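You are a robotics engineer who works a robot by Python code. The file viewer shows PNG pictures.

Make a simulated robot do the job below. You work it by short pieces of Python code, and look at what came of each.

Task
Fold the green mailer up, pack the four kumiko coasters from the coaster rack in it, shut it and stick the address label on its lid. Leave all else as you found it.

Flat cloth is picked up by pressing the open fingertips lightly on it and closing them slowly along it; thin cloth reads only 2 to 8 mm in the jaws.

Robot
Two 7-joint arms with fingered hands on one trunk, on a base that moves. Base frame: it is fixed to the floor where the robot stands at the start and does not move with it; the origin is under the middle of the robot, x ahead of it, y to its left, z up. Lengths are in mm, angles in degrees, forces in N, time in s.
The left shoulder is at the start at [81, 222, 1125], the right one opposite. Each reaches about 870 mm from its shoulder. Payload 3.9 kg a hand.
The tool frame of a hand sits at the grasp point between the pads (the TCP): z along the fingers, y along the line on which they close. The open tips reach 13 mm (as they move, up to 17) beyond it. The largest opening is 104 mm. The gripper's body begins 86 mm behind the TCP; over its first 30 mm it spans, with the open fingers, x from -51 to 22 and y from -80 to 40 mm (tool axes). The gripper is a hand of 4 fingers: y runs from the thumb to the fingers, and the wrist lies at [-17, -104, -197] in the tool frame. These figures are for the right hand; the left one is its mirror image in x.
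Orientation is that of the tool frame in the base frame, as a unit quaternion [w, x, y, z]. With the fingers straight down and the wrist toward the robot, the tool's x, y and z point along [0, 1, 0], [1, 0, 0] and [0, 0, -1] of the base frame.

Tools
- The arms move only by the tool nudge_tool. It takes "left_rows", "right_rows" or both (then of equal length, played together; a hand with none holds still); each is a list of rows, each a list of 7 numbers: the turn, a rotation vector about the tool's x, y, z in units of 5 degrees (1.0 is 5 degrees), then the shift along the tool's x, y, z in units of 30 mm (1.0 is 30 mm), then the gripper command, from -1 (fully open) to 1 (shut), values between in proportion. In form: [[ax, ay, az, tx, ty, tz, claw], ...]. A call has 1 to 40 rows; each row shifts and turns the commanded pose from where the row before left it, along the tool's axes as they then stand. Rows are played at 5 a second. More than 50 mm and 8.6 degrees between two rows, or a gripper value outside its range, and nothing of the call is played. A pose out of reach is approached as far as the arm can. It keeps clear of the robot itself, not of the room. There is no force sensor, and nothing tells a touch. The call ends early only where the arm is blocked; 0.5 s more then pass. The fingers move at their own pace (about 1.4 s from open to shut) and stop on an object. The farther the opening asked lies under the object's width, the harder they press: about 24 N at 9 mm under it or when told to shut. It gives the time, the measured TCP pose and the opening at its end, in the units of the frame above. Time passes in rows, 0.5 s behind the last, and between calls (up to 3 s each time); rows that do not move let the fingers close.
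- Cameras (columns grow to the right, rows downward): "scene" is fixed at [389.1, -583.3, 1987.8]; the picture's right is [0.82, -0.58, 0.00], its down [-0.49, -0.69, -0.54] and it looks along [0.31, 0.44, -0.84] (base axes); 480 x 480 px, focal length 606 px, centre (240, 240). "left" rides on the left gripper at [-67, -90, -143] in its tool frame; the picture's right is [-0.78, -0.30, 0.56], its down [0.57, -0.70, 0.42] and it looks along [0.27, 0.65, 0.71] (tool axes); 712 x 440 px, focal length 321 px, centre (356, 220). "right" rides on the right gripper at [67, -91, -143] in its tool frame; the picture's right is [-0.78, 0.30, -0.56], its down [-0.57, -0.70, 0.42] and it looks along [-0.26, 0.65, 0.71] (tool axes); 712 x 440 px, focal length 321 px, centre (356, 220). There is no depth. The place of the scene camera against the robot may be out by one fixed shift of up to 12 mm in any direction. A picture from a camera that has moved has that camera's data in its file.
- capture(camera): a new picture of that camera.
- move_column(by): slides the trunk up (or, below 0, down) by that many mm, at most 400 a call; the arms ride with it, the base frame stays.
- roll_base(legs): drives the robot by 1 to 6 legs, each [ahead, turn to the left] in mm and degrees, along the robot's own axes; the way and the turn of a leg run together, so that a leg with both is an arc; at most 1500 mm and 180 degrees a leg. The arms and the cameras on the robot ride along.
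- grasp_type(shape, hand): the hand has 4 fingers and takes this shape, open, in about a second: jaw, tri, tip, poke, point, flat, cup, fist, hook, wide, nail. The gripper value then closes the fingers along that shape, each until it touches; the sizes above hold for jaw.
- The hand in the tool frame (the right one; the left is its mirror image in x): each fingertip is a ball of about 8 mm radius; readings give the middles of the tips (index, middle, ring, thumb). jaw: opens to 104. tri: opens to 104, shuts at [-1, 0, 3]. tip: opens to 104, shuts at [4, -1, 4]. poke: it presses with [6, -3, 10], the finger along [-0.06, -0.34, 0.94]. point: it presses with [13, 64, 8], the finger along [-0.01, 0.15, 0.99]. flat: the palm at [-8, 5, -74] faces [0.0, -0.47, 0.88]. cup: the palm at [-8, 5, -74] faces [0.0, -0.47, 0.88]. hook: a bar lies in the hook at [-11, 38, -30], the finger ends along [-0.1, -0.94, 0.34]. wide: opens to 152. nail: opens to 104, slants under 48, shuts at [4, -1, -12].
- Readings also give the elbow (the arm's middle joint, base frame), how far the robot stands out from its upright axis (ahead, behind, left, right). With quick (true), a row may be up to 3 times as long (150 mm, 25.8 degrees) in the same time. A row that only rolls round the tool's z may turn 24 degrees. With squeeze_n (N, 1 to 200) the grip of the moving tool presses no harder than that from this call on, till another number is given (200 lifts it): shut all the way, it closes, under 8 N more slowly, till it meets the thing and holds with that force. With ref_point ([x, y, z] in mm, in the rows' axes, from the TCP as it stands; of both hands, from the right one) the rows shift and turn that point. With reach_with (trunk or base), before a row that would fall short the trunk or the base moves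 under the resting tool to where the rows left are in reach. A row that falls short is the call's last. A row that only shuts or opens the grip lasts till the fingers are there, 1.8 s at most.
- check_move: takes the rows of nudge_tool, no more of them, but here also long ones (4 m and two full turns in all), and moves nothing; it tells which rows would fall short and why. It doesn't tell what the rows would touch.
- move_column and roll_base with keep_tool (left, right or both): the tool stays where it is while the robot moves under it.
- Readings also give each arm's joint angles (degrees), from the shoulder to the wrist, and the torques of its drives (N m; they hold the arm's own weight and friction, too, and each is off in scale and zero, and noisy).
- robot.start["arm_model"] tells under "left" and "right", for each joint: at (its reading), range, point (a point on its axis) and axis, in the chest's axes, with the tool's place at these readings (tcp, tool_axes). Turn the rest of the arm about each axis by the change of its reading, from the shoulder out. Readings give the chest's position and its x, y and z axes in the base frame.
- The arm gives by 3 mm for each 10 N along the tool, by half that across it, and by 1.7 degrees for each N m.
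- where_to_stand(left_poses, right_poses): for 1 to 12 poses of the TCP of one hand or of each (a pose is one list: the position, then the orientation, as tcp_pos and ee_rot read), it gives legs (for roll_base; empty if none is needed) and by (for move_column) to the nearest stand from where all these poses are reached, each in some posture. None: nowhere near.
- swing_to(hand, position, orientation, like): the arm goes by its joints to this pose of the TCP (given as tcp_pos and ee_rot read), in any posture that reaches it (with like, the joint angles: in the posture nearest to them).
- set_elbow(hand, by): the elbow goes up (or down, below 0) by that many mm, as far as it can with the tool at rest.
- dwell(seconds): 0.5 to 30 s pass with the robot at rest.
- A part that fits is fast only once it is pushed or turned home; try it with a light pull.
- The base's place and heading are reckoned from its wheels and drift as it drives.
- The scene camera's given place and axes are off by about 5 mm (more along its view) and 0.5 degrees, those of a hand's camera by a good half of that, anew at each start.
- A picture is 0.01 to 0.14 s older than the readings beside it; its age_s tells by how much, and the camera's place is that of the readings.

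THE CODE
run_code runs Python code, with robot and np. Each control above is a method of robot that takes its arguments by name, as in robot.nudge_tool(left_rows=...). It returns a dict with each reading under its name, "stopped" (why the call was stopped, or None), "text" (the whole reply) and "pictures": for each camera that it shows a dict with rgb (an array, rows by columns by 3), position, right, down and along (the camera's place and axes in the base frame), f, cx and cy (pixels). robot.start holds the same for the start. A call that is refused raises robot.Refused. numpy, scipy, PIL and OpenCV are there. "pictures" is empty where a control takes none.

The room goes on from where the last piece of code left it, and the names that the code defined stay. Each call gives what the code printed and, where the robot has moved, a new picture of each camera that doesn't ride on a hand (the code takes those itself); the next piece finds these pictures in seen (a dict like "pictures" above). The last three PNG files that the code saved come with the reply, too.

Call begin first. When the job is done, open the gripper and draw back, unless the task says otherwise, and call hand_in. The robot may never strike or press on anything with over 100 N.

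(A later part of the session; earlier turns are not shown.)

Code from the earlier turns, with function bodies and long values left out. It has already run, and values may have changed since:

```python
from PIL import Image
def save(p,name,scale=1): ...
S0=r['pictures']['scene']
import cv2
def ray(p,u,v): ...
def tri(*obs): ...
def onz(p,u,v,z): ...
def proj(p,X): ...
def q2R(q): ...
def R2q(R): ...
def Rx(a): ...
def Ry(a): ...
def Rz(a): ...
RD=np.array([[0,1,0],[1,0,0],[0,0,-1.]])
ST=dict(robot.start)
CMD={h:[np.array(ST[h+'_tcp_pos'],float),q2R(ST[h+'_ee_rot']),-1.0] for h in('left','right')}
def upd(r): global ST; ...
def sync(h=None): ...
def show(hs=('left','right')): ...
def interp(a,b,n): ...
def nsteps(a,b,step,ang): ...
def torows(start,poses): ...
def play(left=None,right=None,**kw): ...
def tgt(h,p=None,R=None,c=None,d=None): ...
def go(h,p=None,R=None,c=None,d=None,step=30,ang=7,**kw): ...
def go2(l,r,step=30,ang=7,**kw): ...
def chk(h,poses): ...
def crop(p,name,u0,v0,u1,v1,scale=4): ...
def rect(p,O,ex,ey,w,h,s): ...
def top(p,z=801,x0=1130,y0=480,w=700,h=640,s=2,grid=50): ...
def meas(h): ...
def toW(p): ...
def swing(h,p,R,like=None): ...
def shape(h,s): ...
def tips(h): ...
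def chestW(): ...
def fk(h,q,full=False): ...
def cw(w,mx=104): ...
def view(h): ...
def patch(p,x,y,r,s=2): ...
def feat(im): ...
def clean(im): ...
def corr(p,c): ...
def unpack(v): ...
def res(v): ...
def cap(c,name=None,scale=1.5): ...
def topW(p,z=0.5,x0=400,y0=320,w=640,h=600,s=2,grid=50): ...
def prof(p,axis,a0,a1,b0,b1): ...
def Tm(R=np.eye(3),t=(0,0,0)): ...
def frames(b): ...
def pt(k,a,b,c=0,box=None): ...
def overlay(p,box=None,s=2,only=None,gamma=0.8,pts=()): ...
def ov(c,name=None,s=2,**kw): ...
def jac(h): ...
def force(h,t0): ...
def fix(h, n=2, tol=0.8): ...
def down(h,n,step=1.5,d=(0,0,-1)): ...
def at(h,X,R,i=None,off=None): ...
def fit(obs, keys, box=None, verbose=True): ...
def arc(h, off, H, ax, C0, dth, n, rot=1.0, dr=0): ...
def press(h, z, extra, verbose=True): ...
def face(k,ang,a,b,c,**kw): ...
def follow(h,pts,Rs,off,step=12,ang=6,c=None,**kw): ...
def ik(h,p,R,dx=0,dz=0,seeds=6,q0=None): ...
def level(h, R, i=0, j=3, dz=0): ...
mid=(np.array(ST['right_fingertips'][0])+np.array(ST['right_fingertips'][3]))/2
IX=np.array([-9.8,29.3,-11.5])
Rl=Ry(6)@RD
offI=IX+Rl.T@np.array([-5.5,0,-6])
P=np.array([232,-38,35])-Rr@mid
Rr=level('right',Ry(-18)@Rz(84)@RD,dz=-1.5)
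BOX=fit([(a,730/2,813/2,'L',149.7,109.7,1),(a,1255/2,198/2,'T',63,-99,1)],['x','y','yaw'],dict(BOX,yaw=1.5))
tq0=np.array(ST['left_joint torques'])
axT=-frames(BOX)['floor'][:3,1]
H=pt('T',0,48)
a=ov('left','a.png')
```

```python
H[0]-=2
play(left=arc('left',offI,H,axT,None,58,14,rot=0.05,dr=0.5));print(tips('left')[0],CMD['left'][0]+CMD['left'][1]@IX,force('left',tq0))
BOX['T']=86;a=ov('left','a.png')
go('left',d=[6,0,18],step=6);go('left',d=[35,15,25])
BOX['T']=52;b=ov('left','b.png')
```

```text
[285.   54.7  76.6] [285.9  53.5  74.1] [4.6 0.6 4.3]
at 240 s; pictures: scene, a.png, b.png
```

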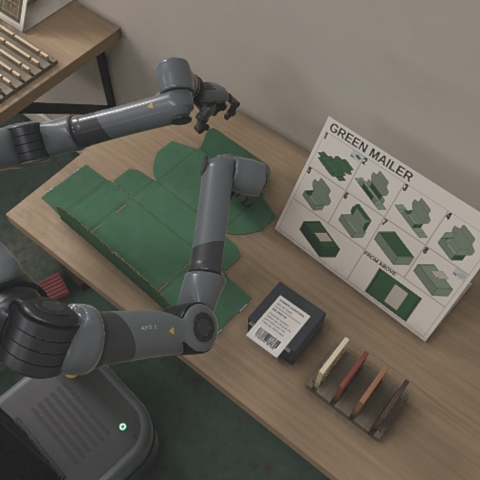

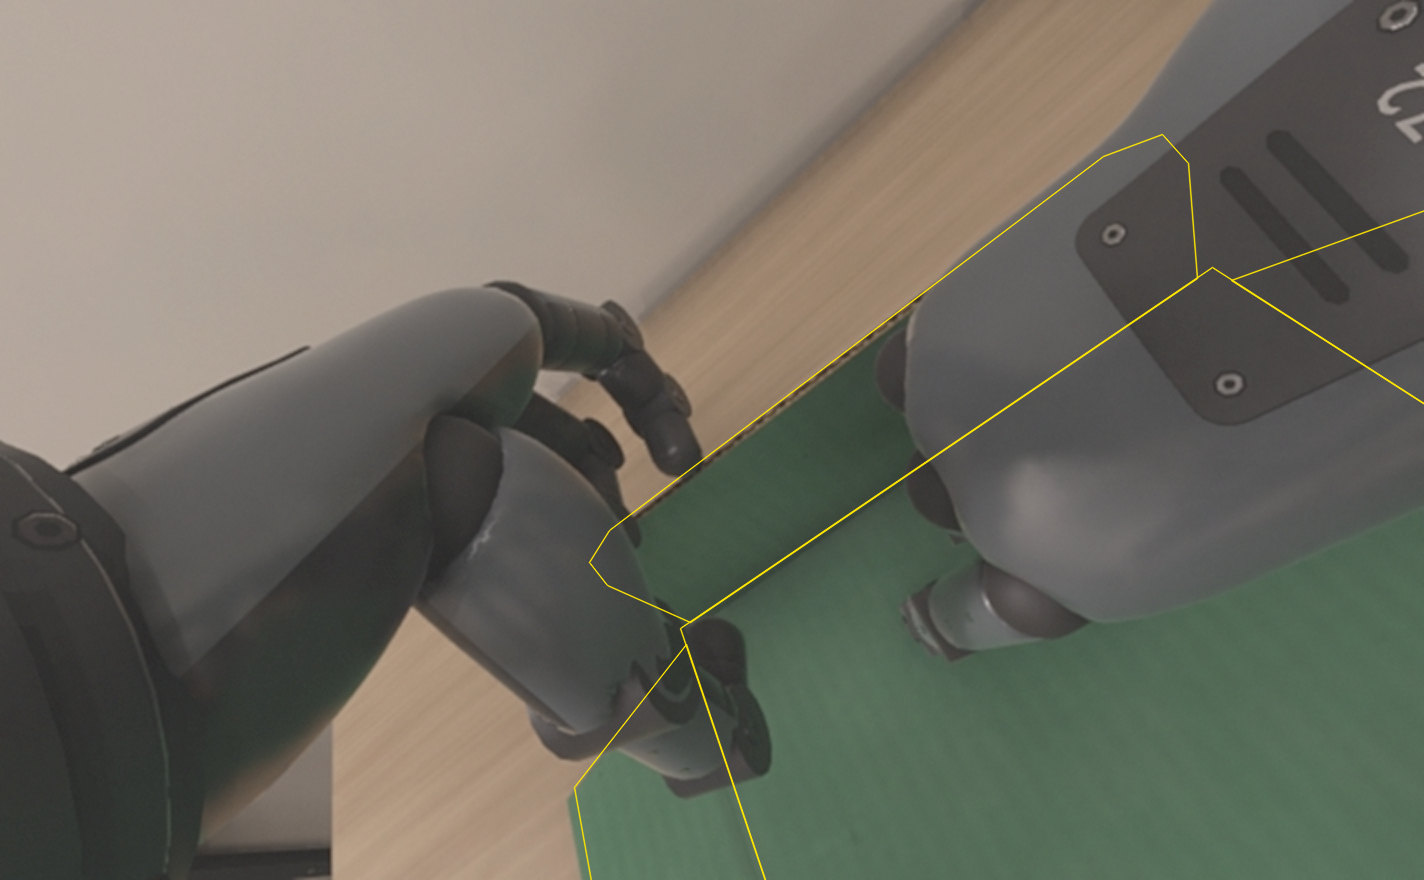

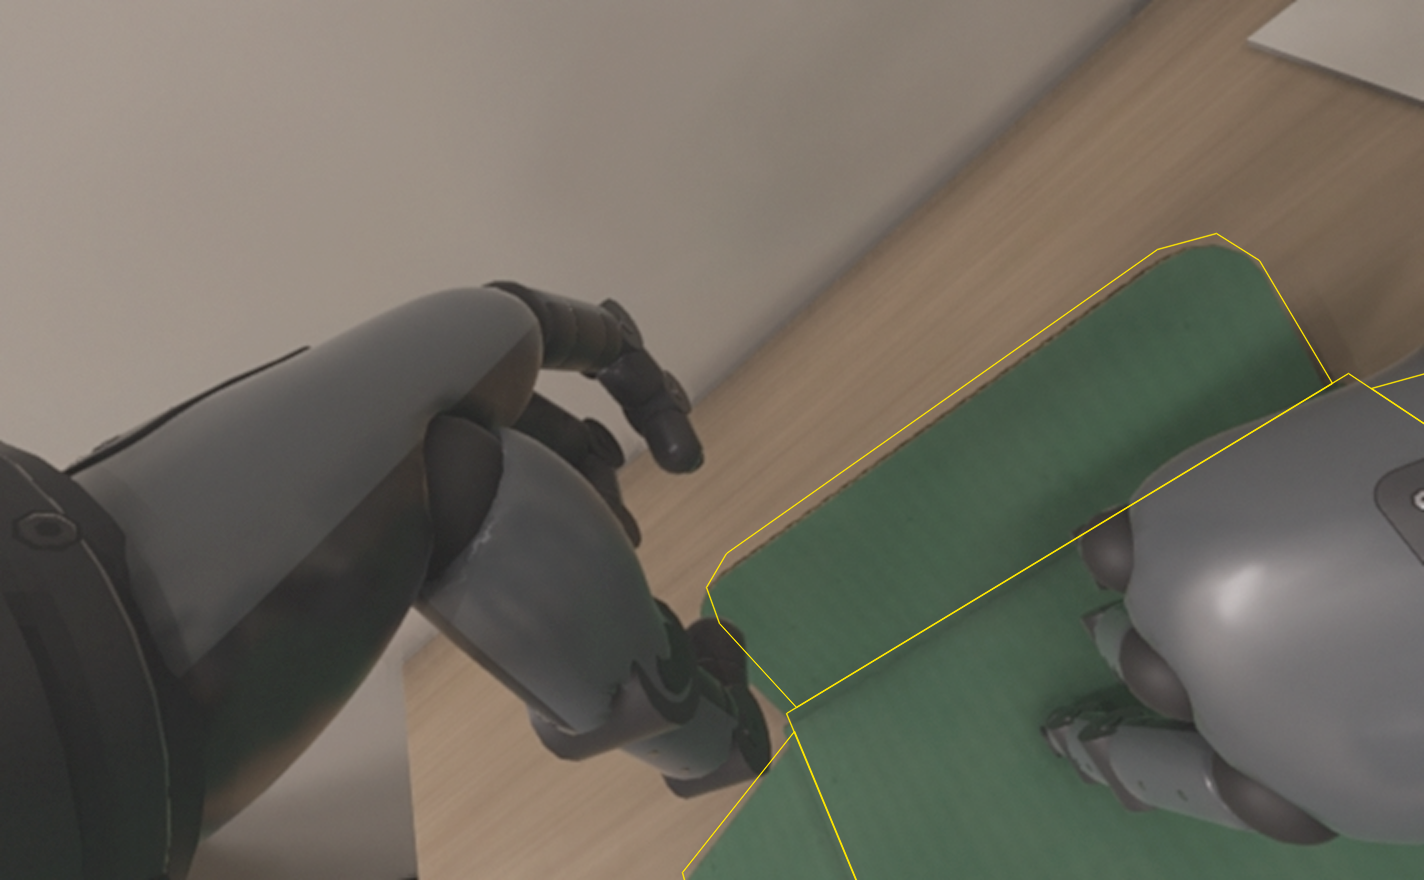

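```python
BOX.update(x=-25,y=-2,yaw=1.8)
go('right',d=[0,0,28],step=14);sync('right')
go('right',p=np.array([168,-35,28])-Rr@mid,R=Rr,step=20);fix('right')
press('right',(np.array([0,0,10])-Rr@mid)[2],12)
Rl=Ry(0)@RD;sync('left')
follow('left',[[340,80,90],[340,80,34]],Rl,IX,step=15)
tq0=np.array(ST['left_joint torques'])
follow('left',[face('T',t,56,70,-9.5) for t in np.arange(46,101,6)],Rl,IX);print(tips('left')[0],CMD['left'][0]+Rl@IX,force('left',tq0))
BOX['T']=100;a=ov('left','a.png')
follow('left',[face('T',t,56,70,-9.5) for t in np.arange(106,137,6)],Rl,IX);print(tips('left')[0],CMD['left'][0]+Rl@IX,force('left',tq0))
BOX['T']=136;b=ov('left','b.png')
```

```text
right press meas [175.6 -32.   12.8] F [ 4.9  0.4 12.9] tipz [ 8.6 59.8 72.2  9.9]
[276.3  78.3  61.1] [275.8  77.5  56.3] [-3.  -2.5 -7.6]
[247.   76.9  49.7] [242.5  76.4  45.2] [ 2.6 -4.1 -8.6]
at 256 s; pictures: scene, a.png, b.png
```

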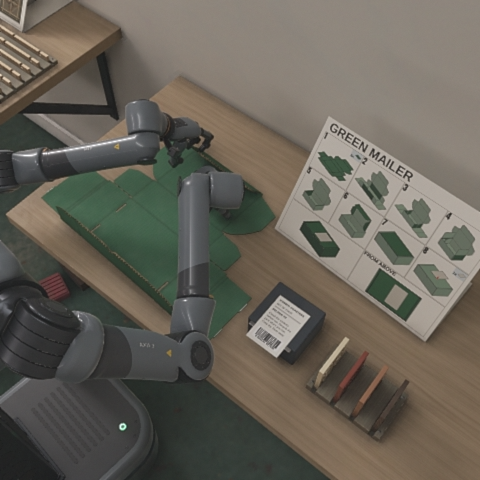

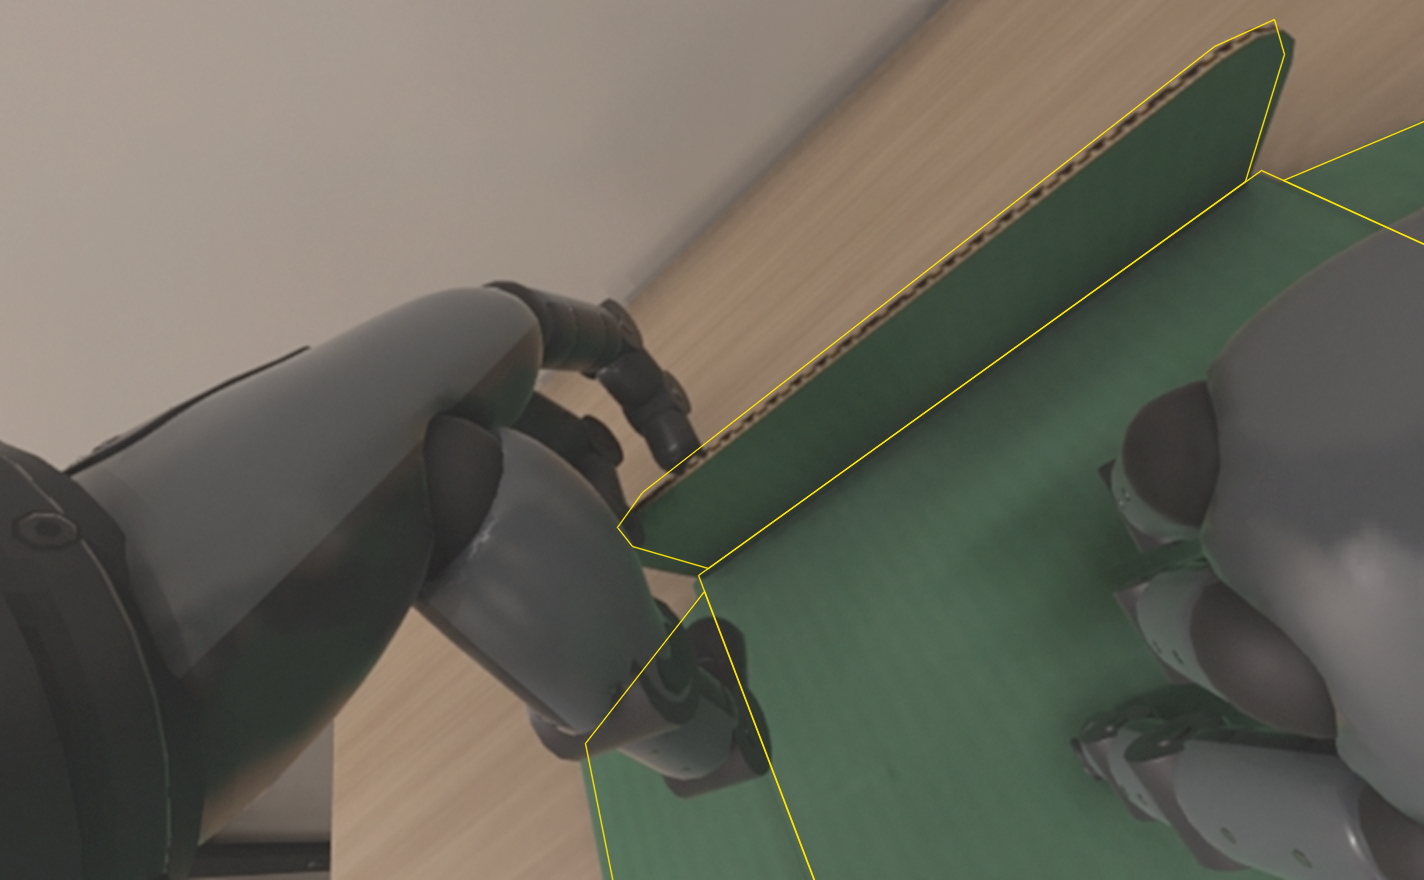

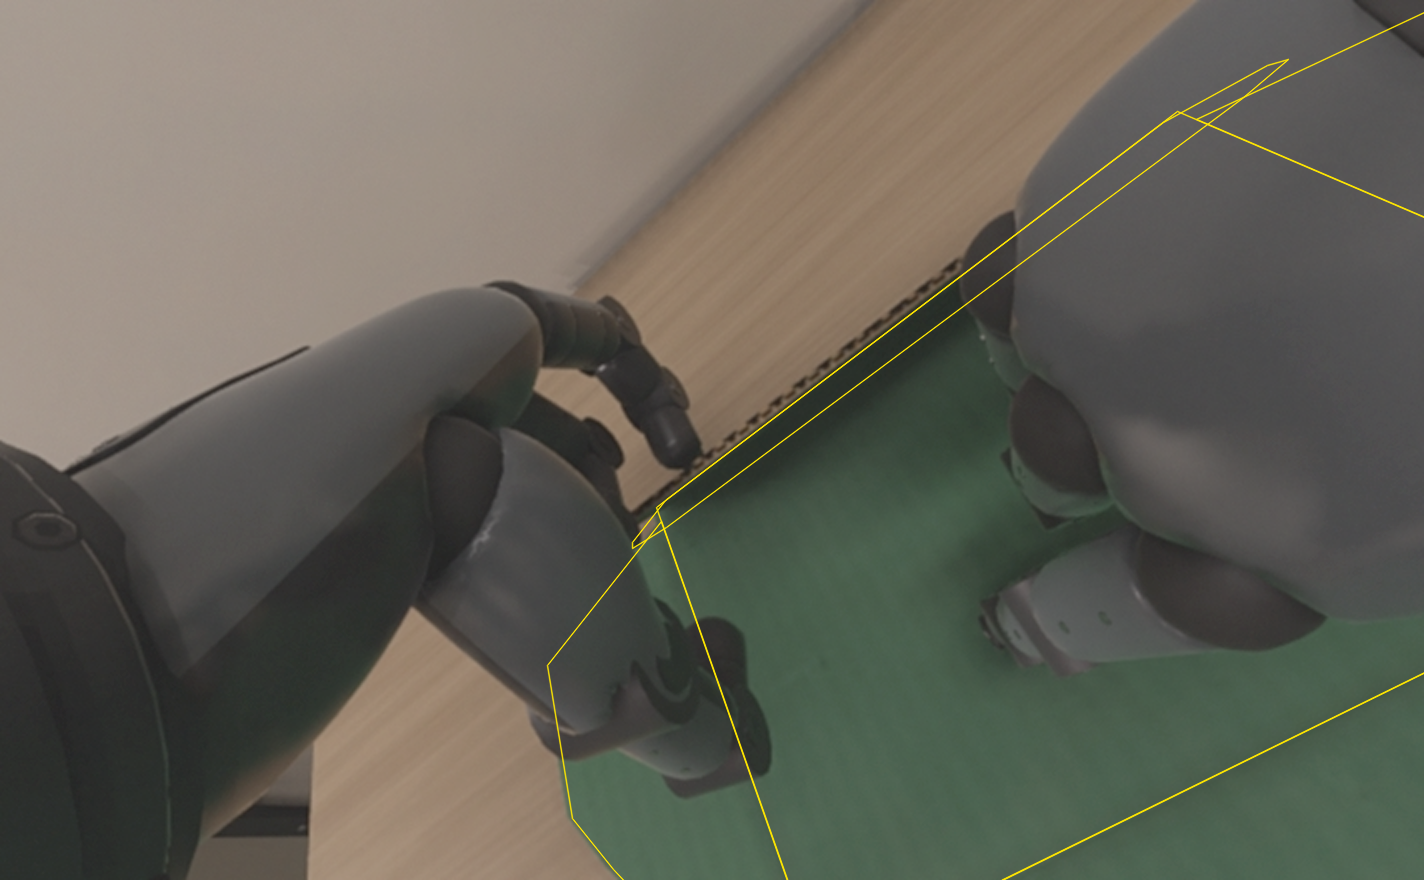

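```python
follow('left',[face('T',140,54,70,-8),face('T',144,54,70,-8)],Rl,IX,step=3);print(tips('left')[0],CMD['left'][0]+Rl@IX,force('left',tq0))
upd(robot.dwell(seconds=8))
BOX['T']=138;a=ov('left','a.png')
follow('left',[face('T',t,54,70,-9.5) for t in np.arange(136,70,-8)]+[[305,80,110]],Rl,IX,step=15)
BOX['T']=88;b=ov('left','b.png')
```

```text
[238.8  77.1  43.1] [237.2  76.3  37.7] [ 2.2 -4.9 -6.5]
at 272 s; pictures: scene, a.png, b.png
```

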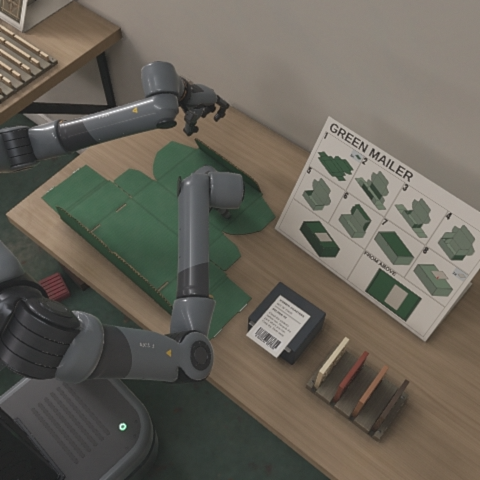

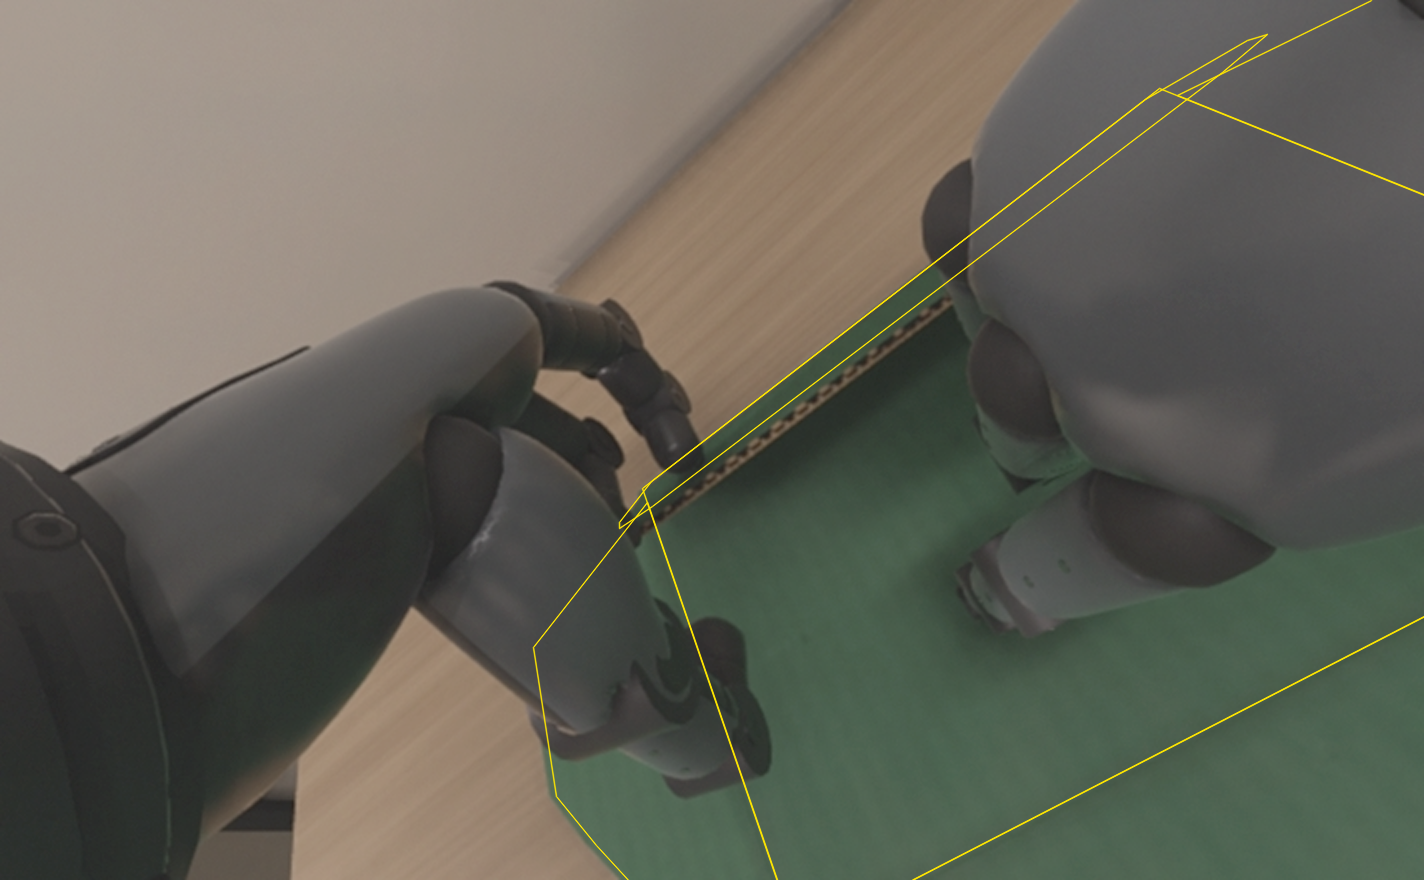

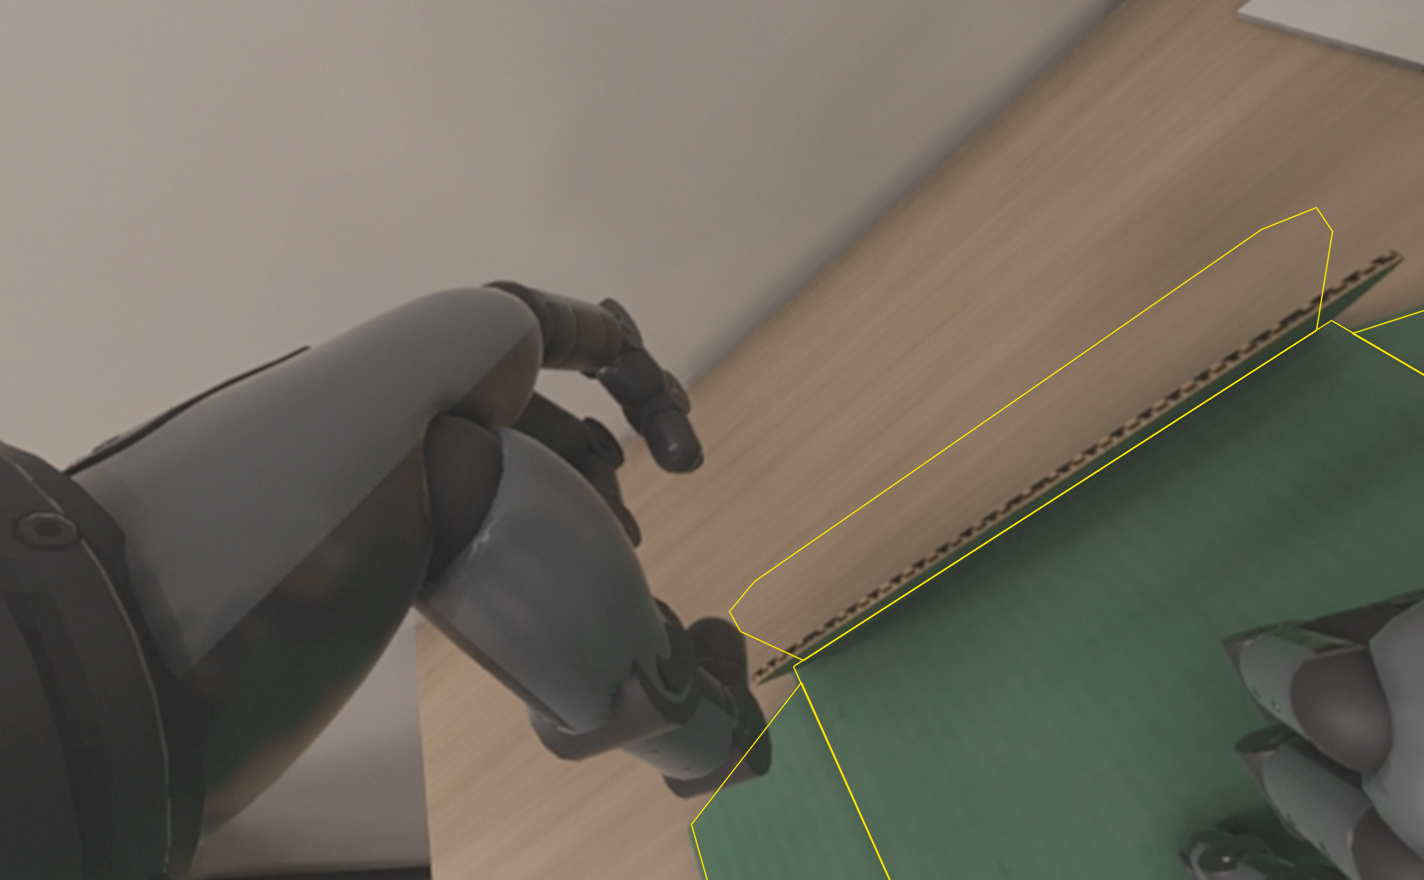

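```python
fit([(a,800/2,412/2,'T',69.5,20)],['T'])
BOX=fit([(b,1398/2,258/2,'T',63,-99),(b,758/2,678/2,'T',63,99)],['T'])
upd(robot.dwell(seconds=10));b=ov('left','b.png')
```

```text
{'T': 140.9} res [ 23.1 -17.9]
{'T': 108.4} res [ 1.4 -0.3  0.6 -1.9]
at 284 s; pictures: scene, b.png
```

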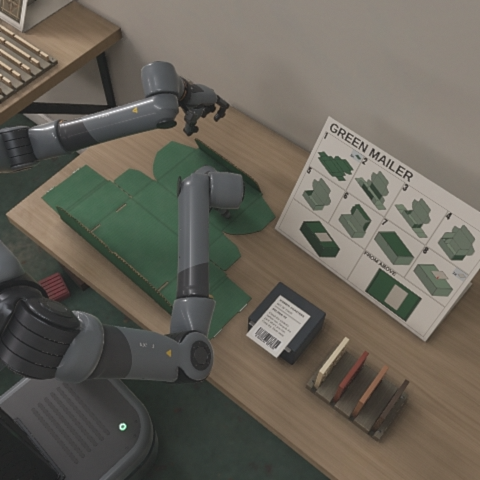

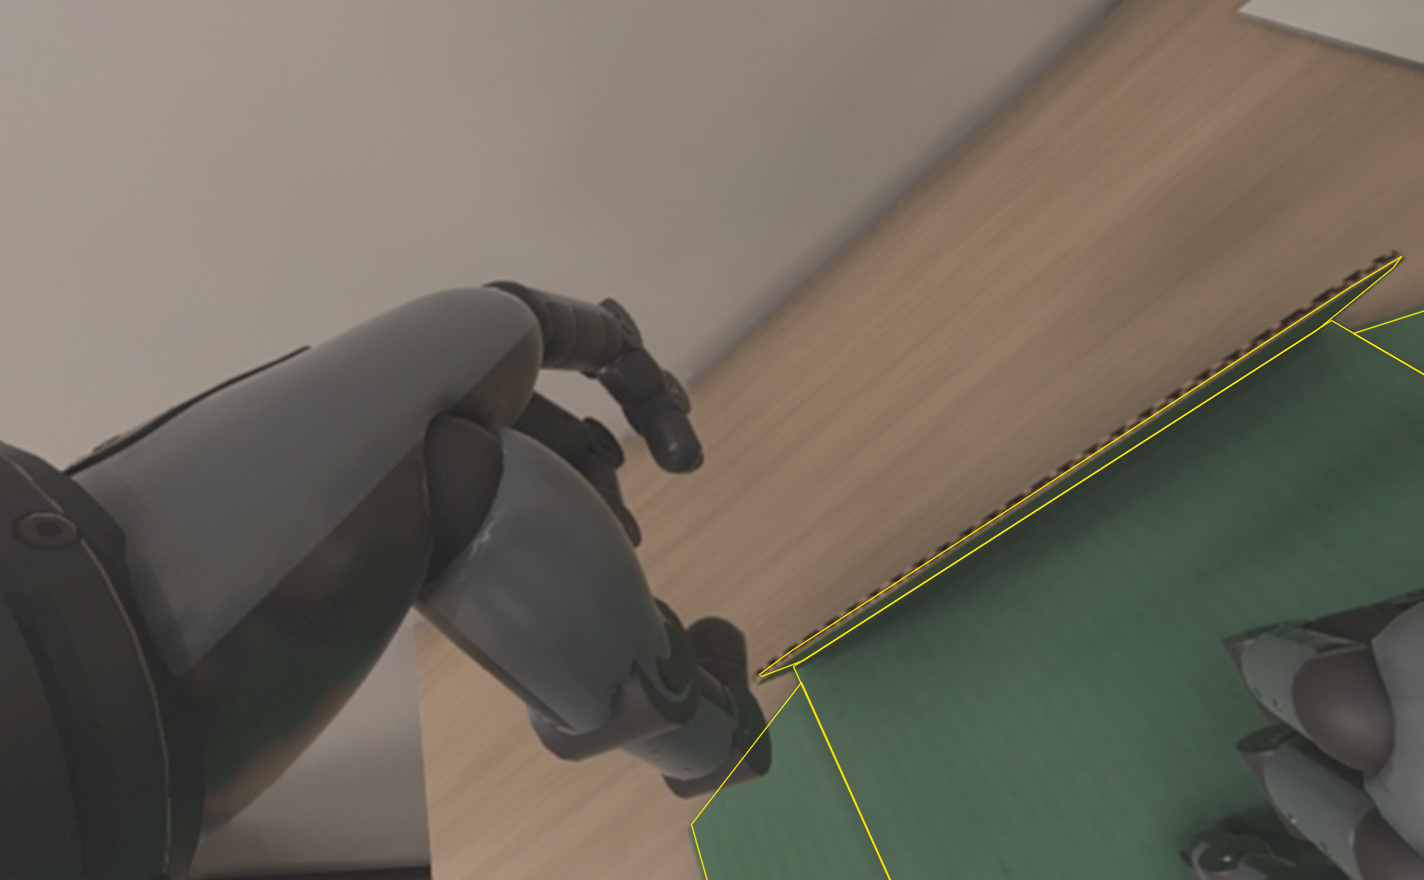

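```python
go('right',d=[0,0,30],step=14);sync()
go2(tgt('left',[150,230,150],Rz(-40)@RD),tgt('right',[100,-40,110]))
r=upd(robot.move_column(by=90));sync()
shape('left','tip');go('left');TT=np.array(ST['left_fingertips'][3]);TI=np.array(ST['left_fingertips'][0]);print(TT,TI)
Rr=level('right',Rz(84)@RD,dz=-0.5)
go('right',p=np.array([0,-45,35])-Rr@mid,R=Rr,step=25);fix('right')
press('right',(np.array([0,0,10])-Rr@mid)[2],10)
Rl=Rz(-75)@Ry(-18)@RD
pts=[face('EFl',t,52,42,-11.5) for t in np.arange(-12,121,8)]
print(pts[0],pts[-1])
chk('left',[[pts[0]+[0,0,90]-Rl@TT,Rl]]+[[p-Rl@TT,Rl] for p in pts[::4]])
```

```text
[  0.2 -60.    1.3] [-11.9  58.3   2.6]
right press meas [  7.2 -42.8  11.6] F [-0.5  0.2 11.5] tipz [ 9.7 57.6 64.5 10. ]
[-129.6  161.1   41.1] [-53.9 102.5  42.4]
left hand would fall short: row 1, 2 (row 1: joint 4 at its end (1 is at the shoulder); short by 91.0 mm and 12.0 degrees; another posture of the arm reaches the last pose; with reach_with the robot looks for a place from which the rows are in reach)
left fingertips at the last pose, as now bent (base frame): [[633.0, 140.0, 882.0], [622.0, 216.0, 909.0], [636.0, 230.0, 915.0], [595.0, 247.0, 846.0]]
at 298 s; pictures: scene
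```

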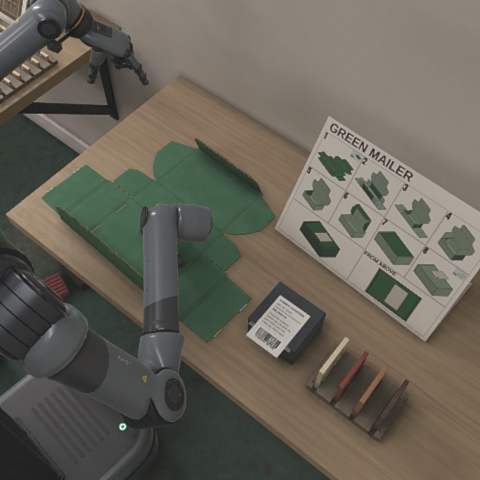

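```python
go('right',d=[0,0,30],step=14);sync();go('right',d=[30,0,110])
r=upd(robot.roll_base(legs=[[-110,0]]));sync();print(r['stopped'],r['robot x, y, heading'],chestW()[0])
go('right',p=[20,-90,120],c=cw(70));go('right');mid=(np.array(ST['right_fingertips'][0])+np.array(ST['right_fingertips'][3]))/2
Rr=level('right',Rz(75)@RD,dz=-0.5)
go('right',p=np.array([10,-68,35])-Rr@mid,R=Rr,step=25);fix('right')
press('right',(np.array([0,0,10])-Rr@mid)[2],10)
Rl=Rz(-55)@Ry(-18)@RD
chk('left',[[pts[0]+[0,0,70]-Rl@TT,Rl]]+[[p-Rl@TT,Rl] for p in pts[::4]])
b=ov('right','b.png')
```

```text
None [139.6, 58.1, 10.1] [-540.2    0.6  442.3]
right press meas [ 13.5 -65.3  15.4] F [ 3.9  2.  14.4] tipz [11.9 66.3 73.6 13.4]
every row is in reach
left fingertips at the last pose, as now bent (base frame): [[670.0, 162.0, 877.0], [634.0, 229.0, 905.0], [643.0, 247.0, 911.0], [598.0, 249.0, 843.0]]
at 309 s; pictures: scene, b.png
```

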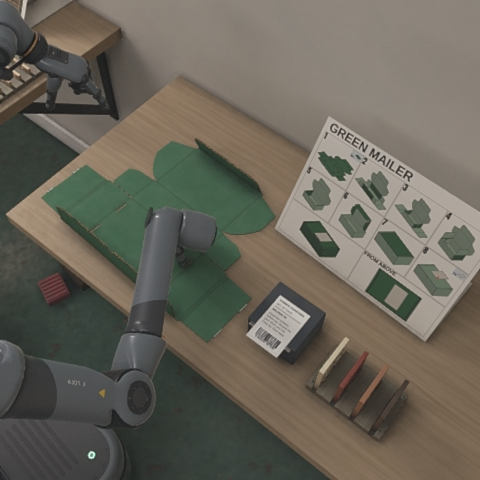

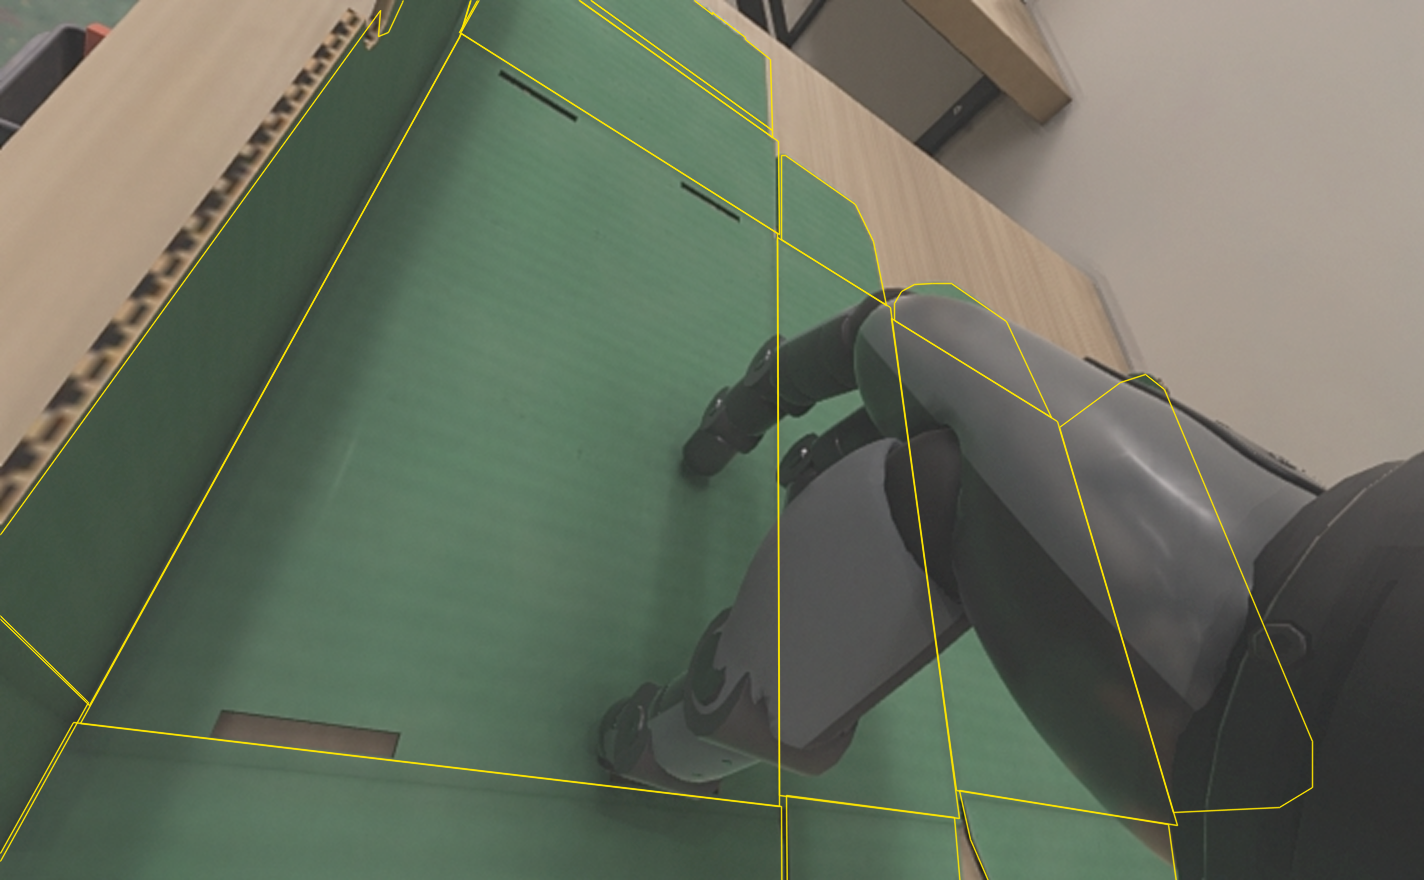

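```python
BOX=fit([(b,305/2,735/2,'floor',-40.5,-114,.7),(b,538/2,96/2,'floor',-40.5,114,.7),(b,711/2,201/2,'floor',40.5,114,.7)],['x','y','yaw'])
Rl=Rz(-28)@Ry(-18)@RD
pts=[face('EFl',t,52,42,-11.5) for t in np.arange(-12,113,8)]
chk('left',[[pts[0]+[0,0,70]-Rl@TT,Rl]]+[[p-Rl@TT,Rl] for p in pts[::5]])
follow('left',[pts[0]+[0,20,80],pts[0]],Rl,TT,step=22)
show(['left']);print(tips('left'))
a=ov('left','a.png')
```

```text
{'x': -28.1, 'y': -5.9, 'yaw': 2.2} res [ 0.2 -0.6 -0.6  0.9 -1.1  1.2]
every row is in reach
left fingertips at the last pose, as now bent (base frame): [[699.0, 206.0, 877.0], [636.0, 250.0, 905.0], [636.0, 270.0, 911.0], [595.0, 252.0, 843.0]]
left p [-82.3 130.2  62.5] err [1.6 0.5 1.6] rerr [ 0.2 -0.1 -0.1] w 98.2 q [-19.2  24.9 -25.5 128.6  11.6 -45.    2.8]
t 311.9 stopped None
[[ -38.3   93.1   78. ]
 [ -92.2  147.1  105. ]
 [ -88.8  167.6  111.4]
 [-132.1  157.1   42.7]]
at 312 s; pictures: scene, a.png
```

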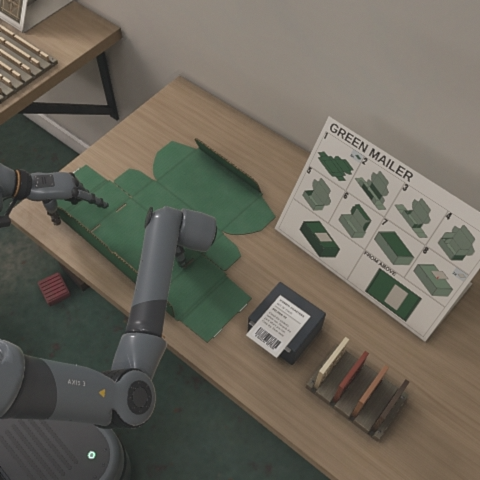

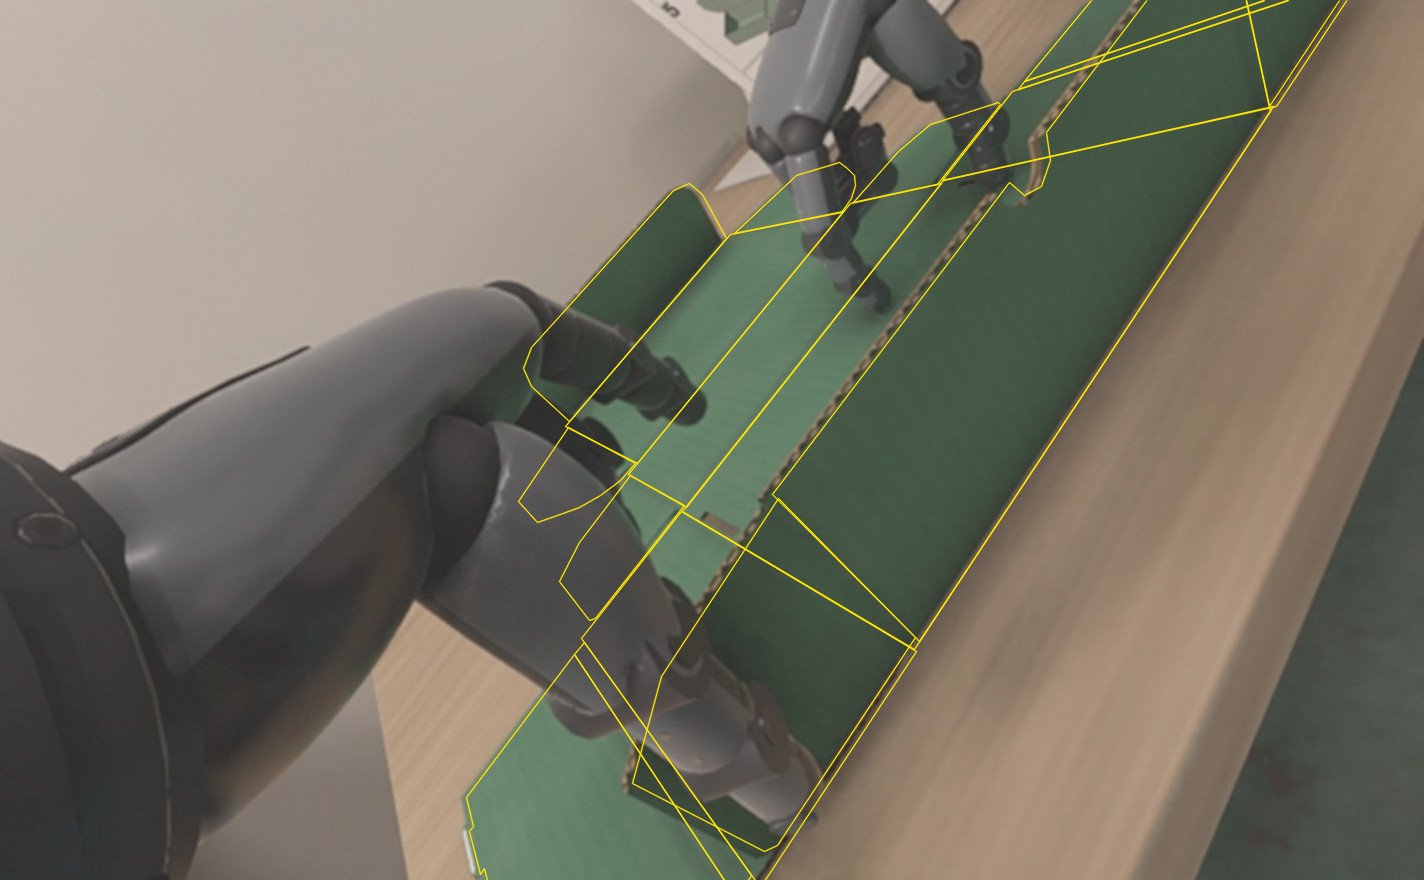

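```python
tq0=np.array(ST['left_joint torques'])
follow('left',pts[1:9],Rl,TT,step=8);print(tips('left')[3],CMD['left'][0]+Rl@TT,force('left',tq0))
BOX['EFl']=52;a=ov('left','a.png')
follow('left',pts[9:],Rl,TT,step=8);print(tips('left')[3],CMD['left'][0]+Rl@TT,force('left',tq0))
BOX['EFl']=108;a=ov('left','b.png');b=ov('right','c.png')
```

```text
[-85.9 158.6  46.8] [-77.6 151.2  42.1] [-10.7   6.6   1.5]
[-48.1  97.5  47.3] [-56.7 105.8  42.4] [-13.8   9.4   6.9]
at 318 s; pictures: scene, a.png, b.png, c.png
```

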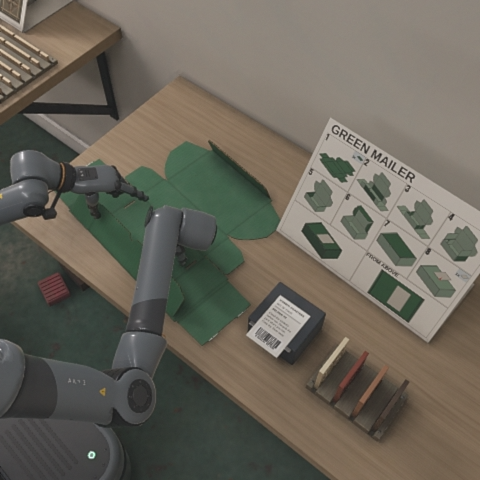

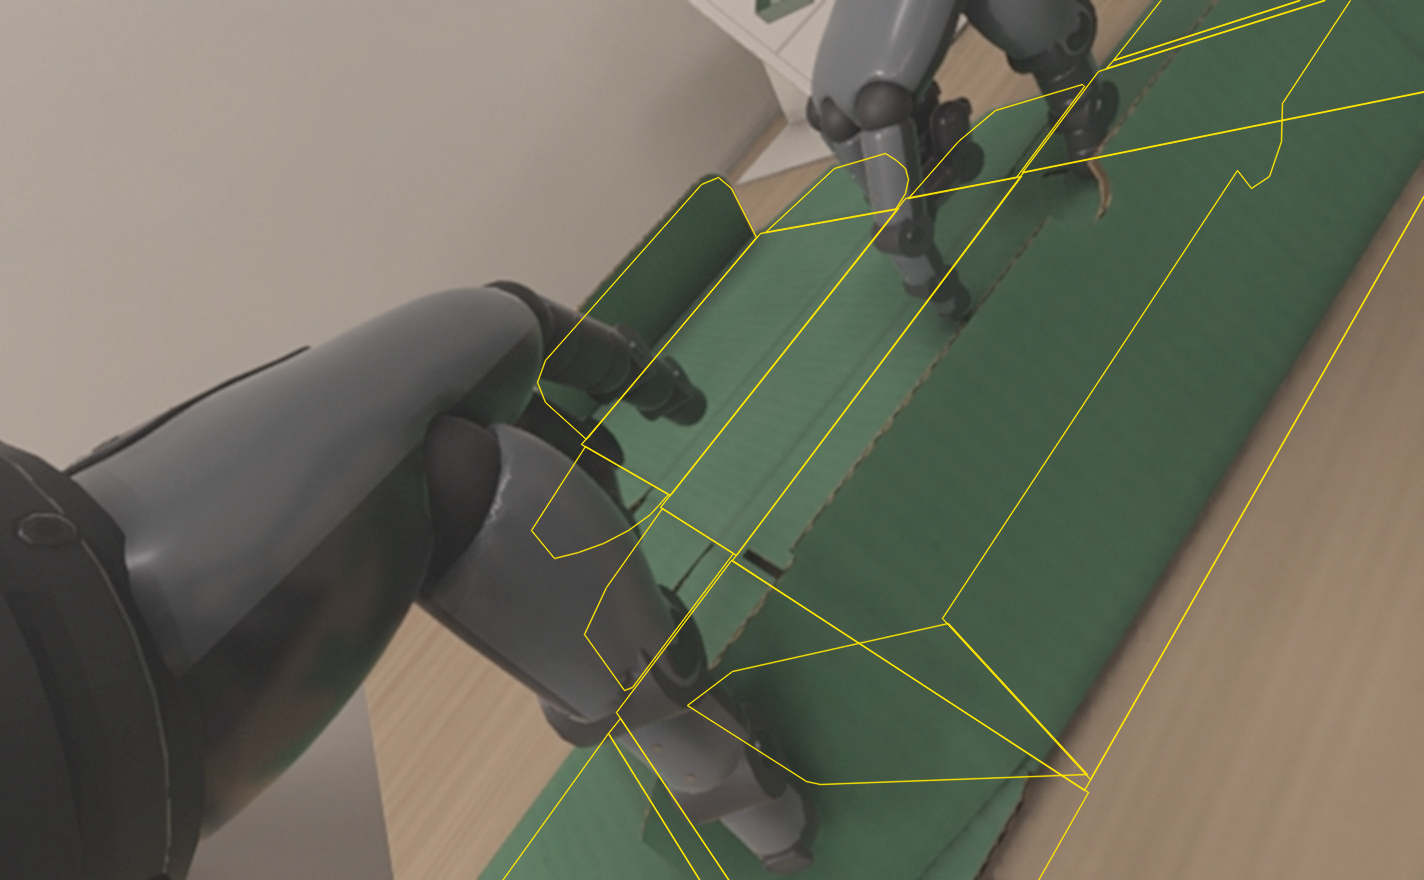

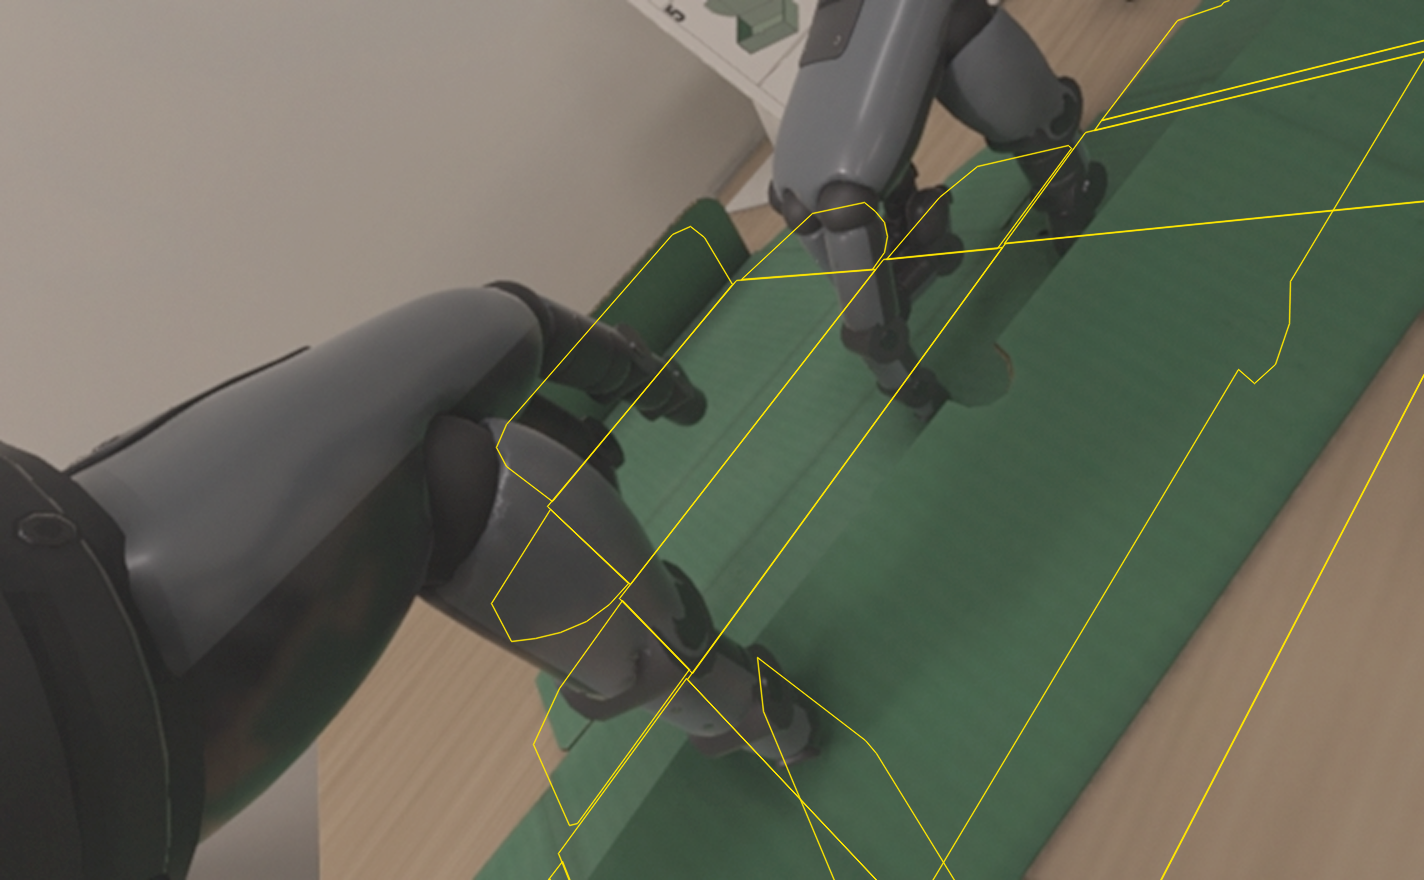

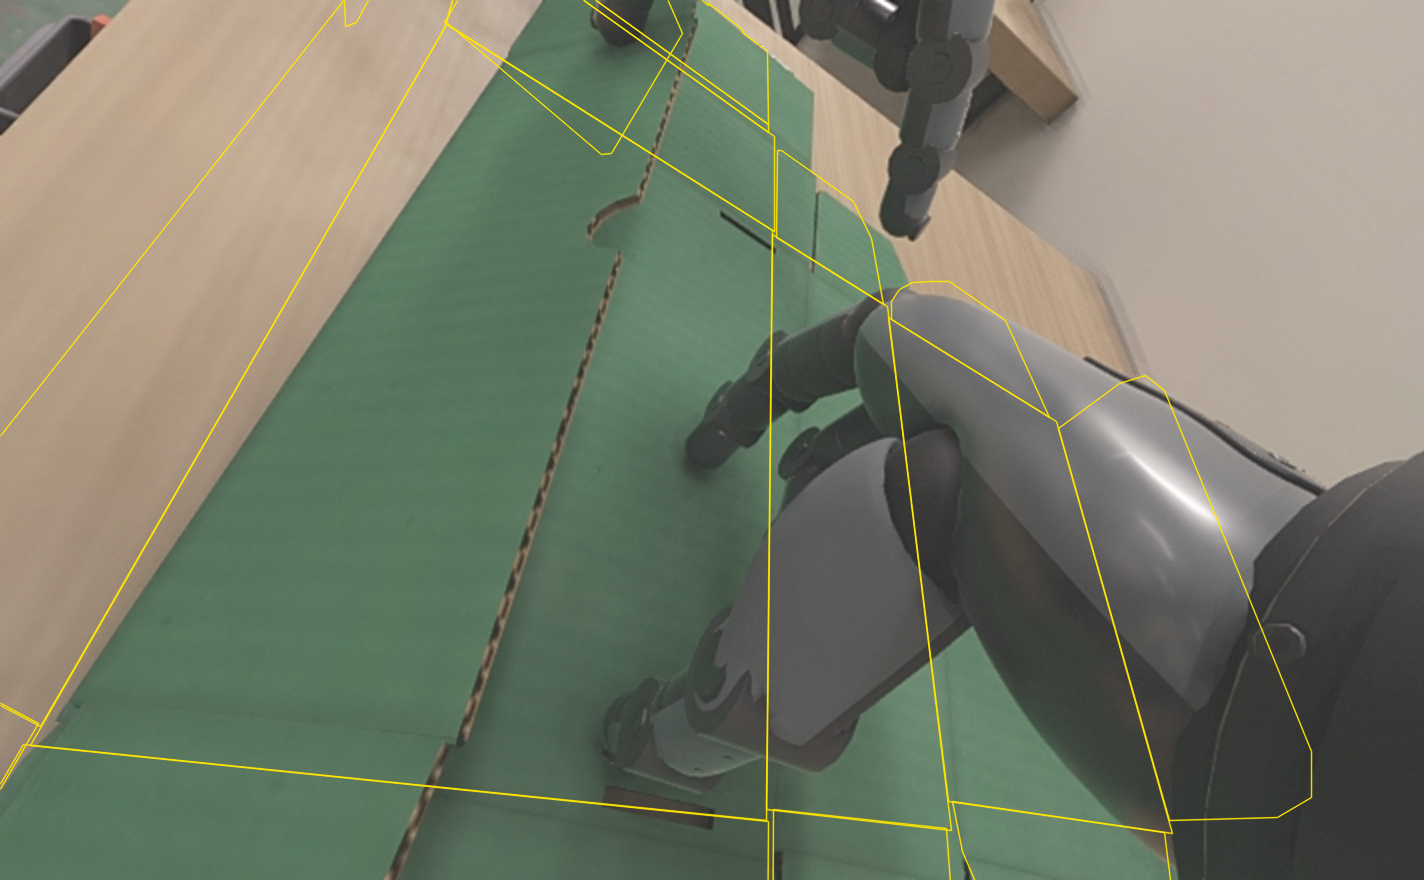

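```python
follow('left',[[-70,105,62],[-110,110,75],[-140,130,90],[-140,150,150]],Rl,TT,step=15)
a=cap('left','a.png',2);b=cap('right','b.png',2);s=cap('scene')
d=np.hstack([cv2.resize(np.asarray(x['rgb'])[90:370,220:480].astype(np.uint8),None,fx=2.6,fy=2.6,interpolation=cv2.INTER_CUBIC) for x in(S0,s)]);Image.fromarray(d).save('c.png')
```

```text
at 325 s; pictures: scene, a.png, b.png, c.png
```

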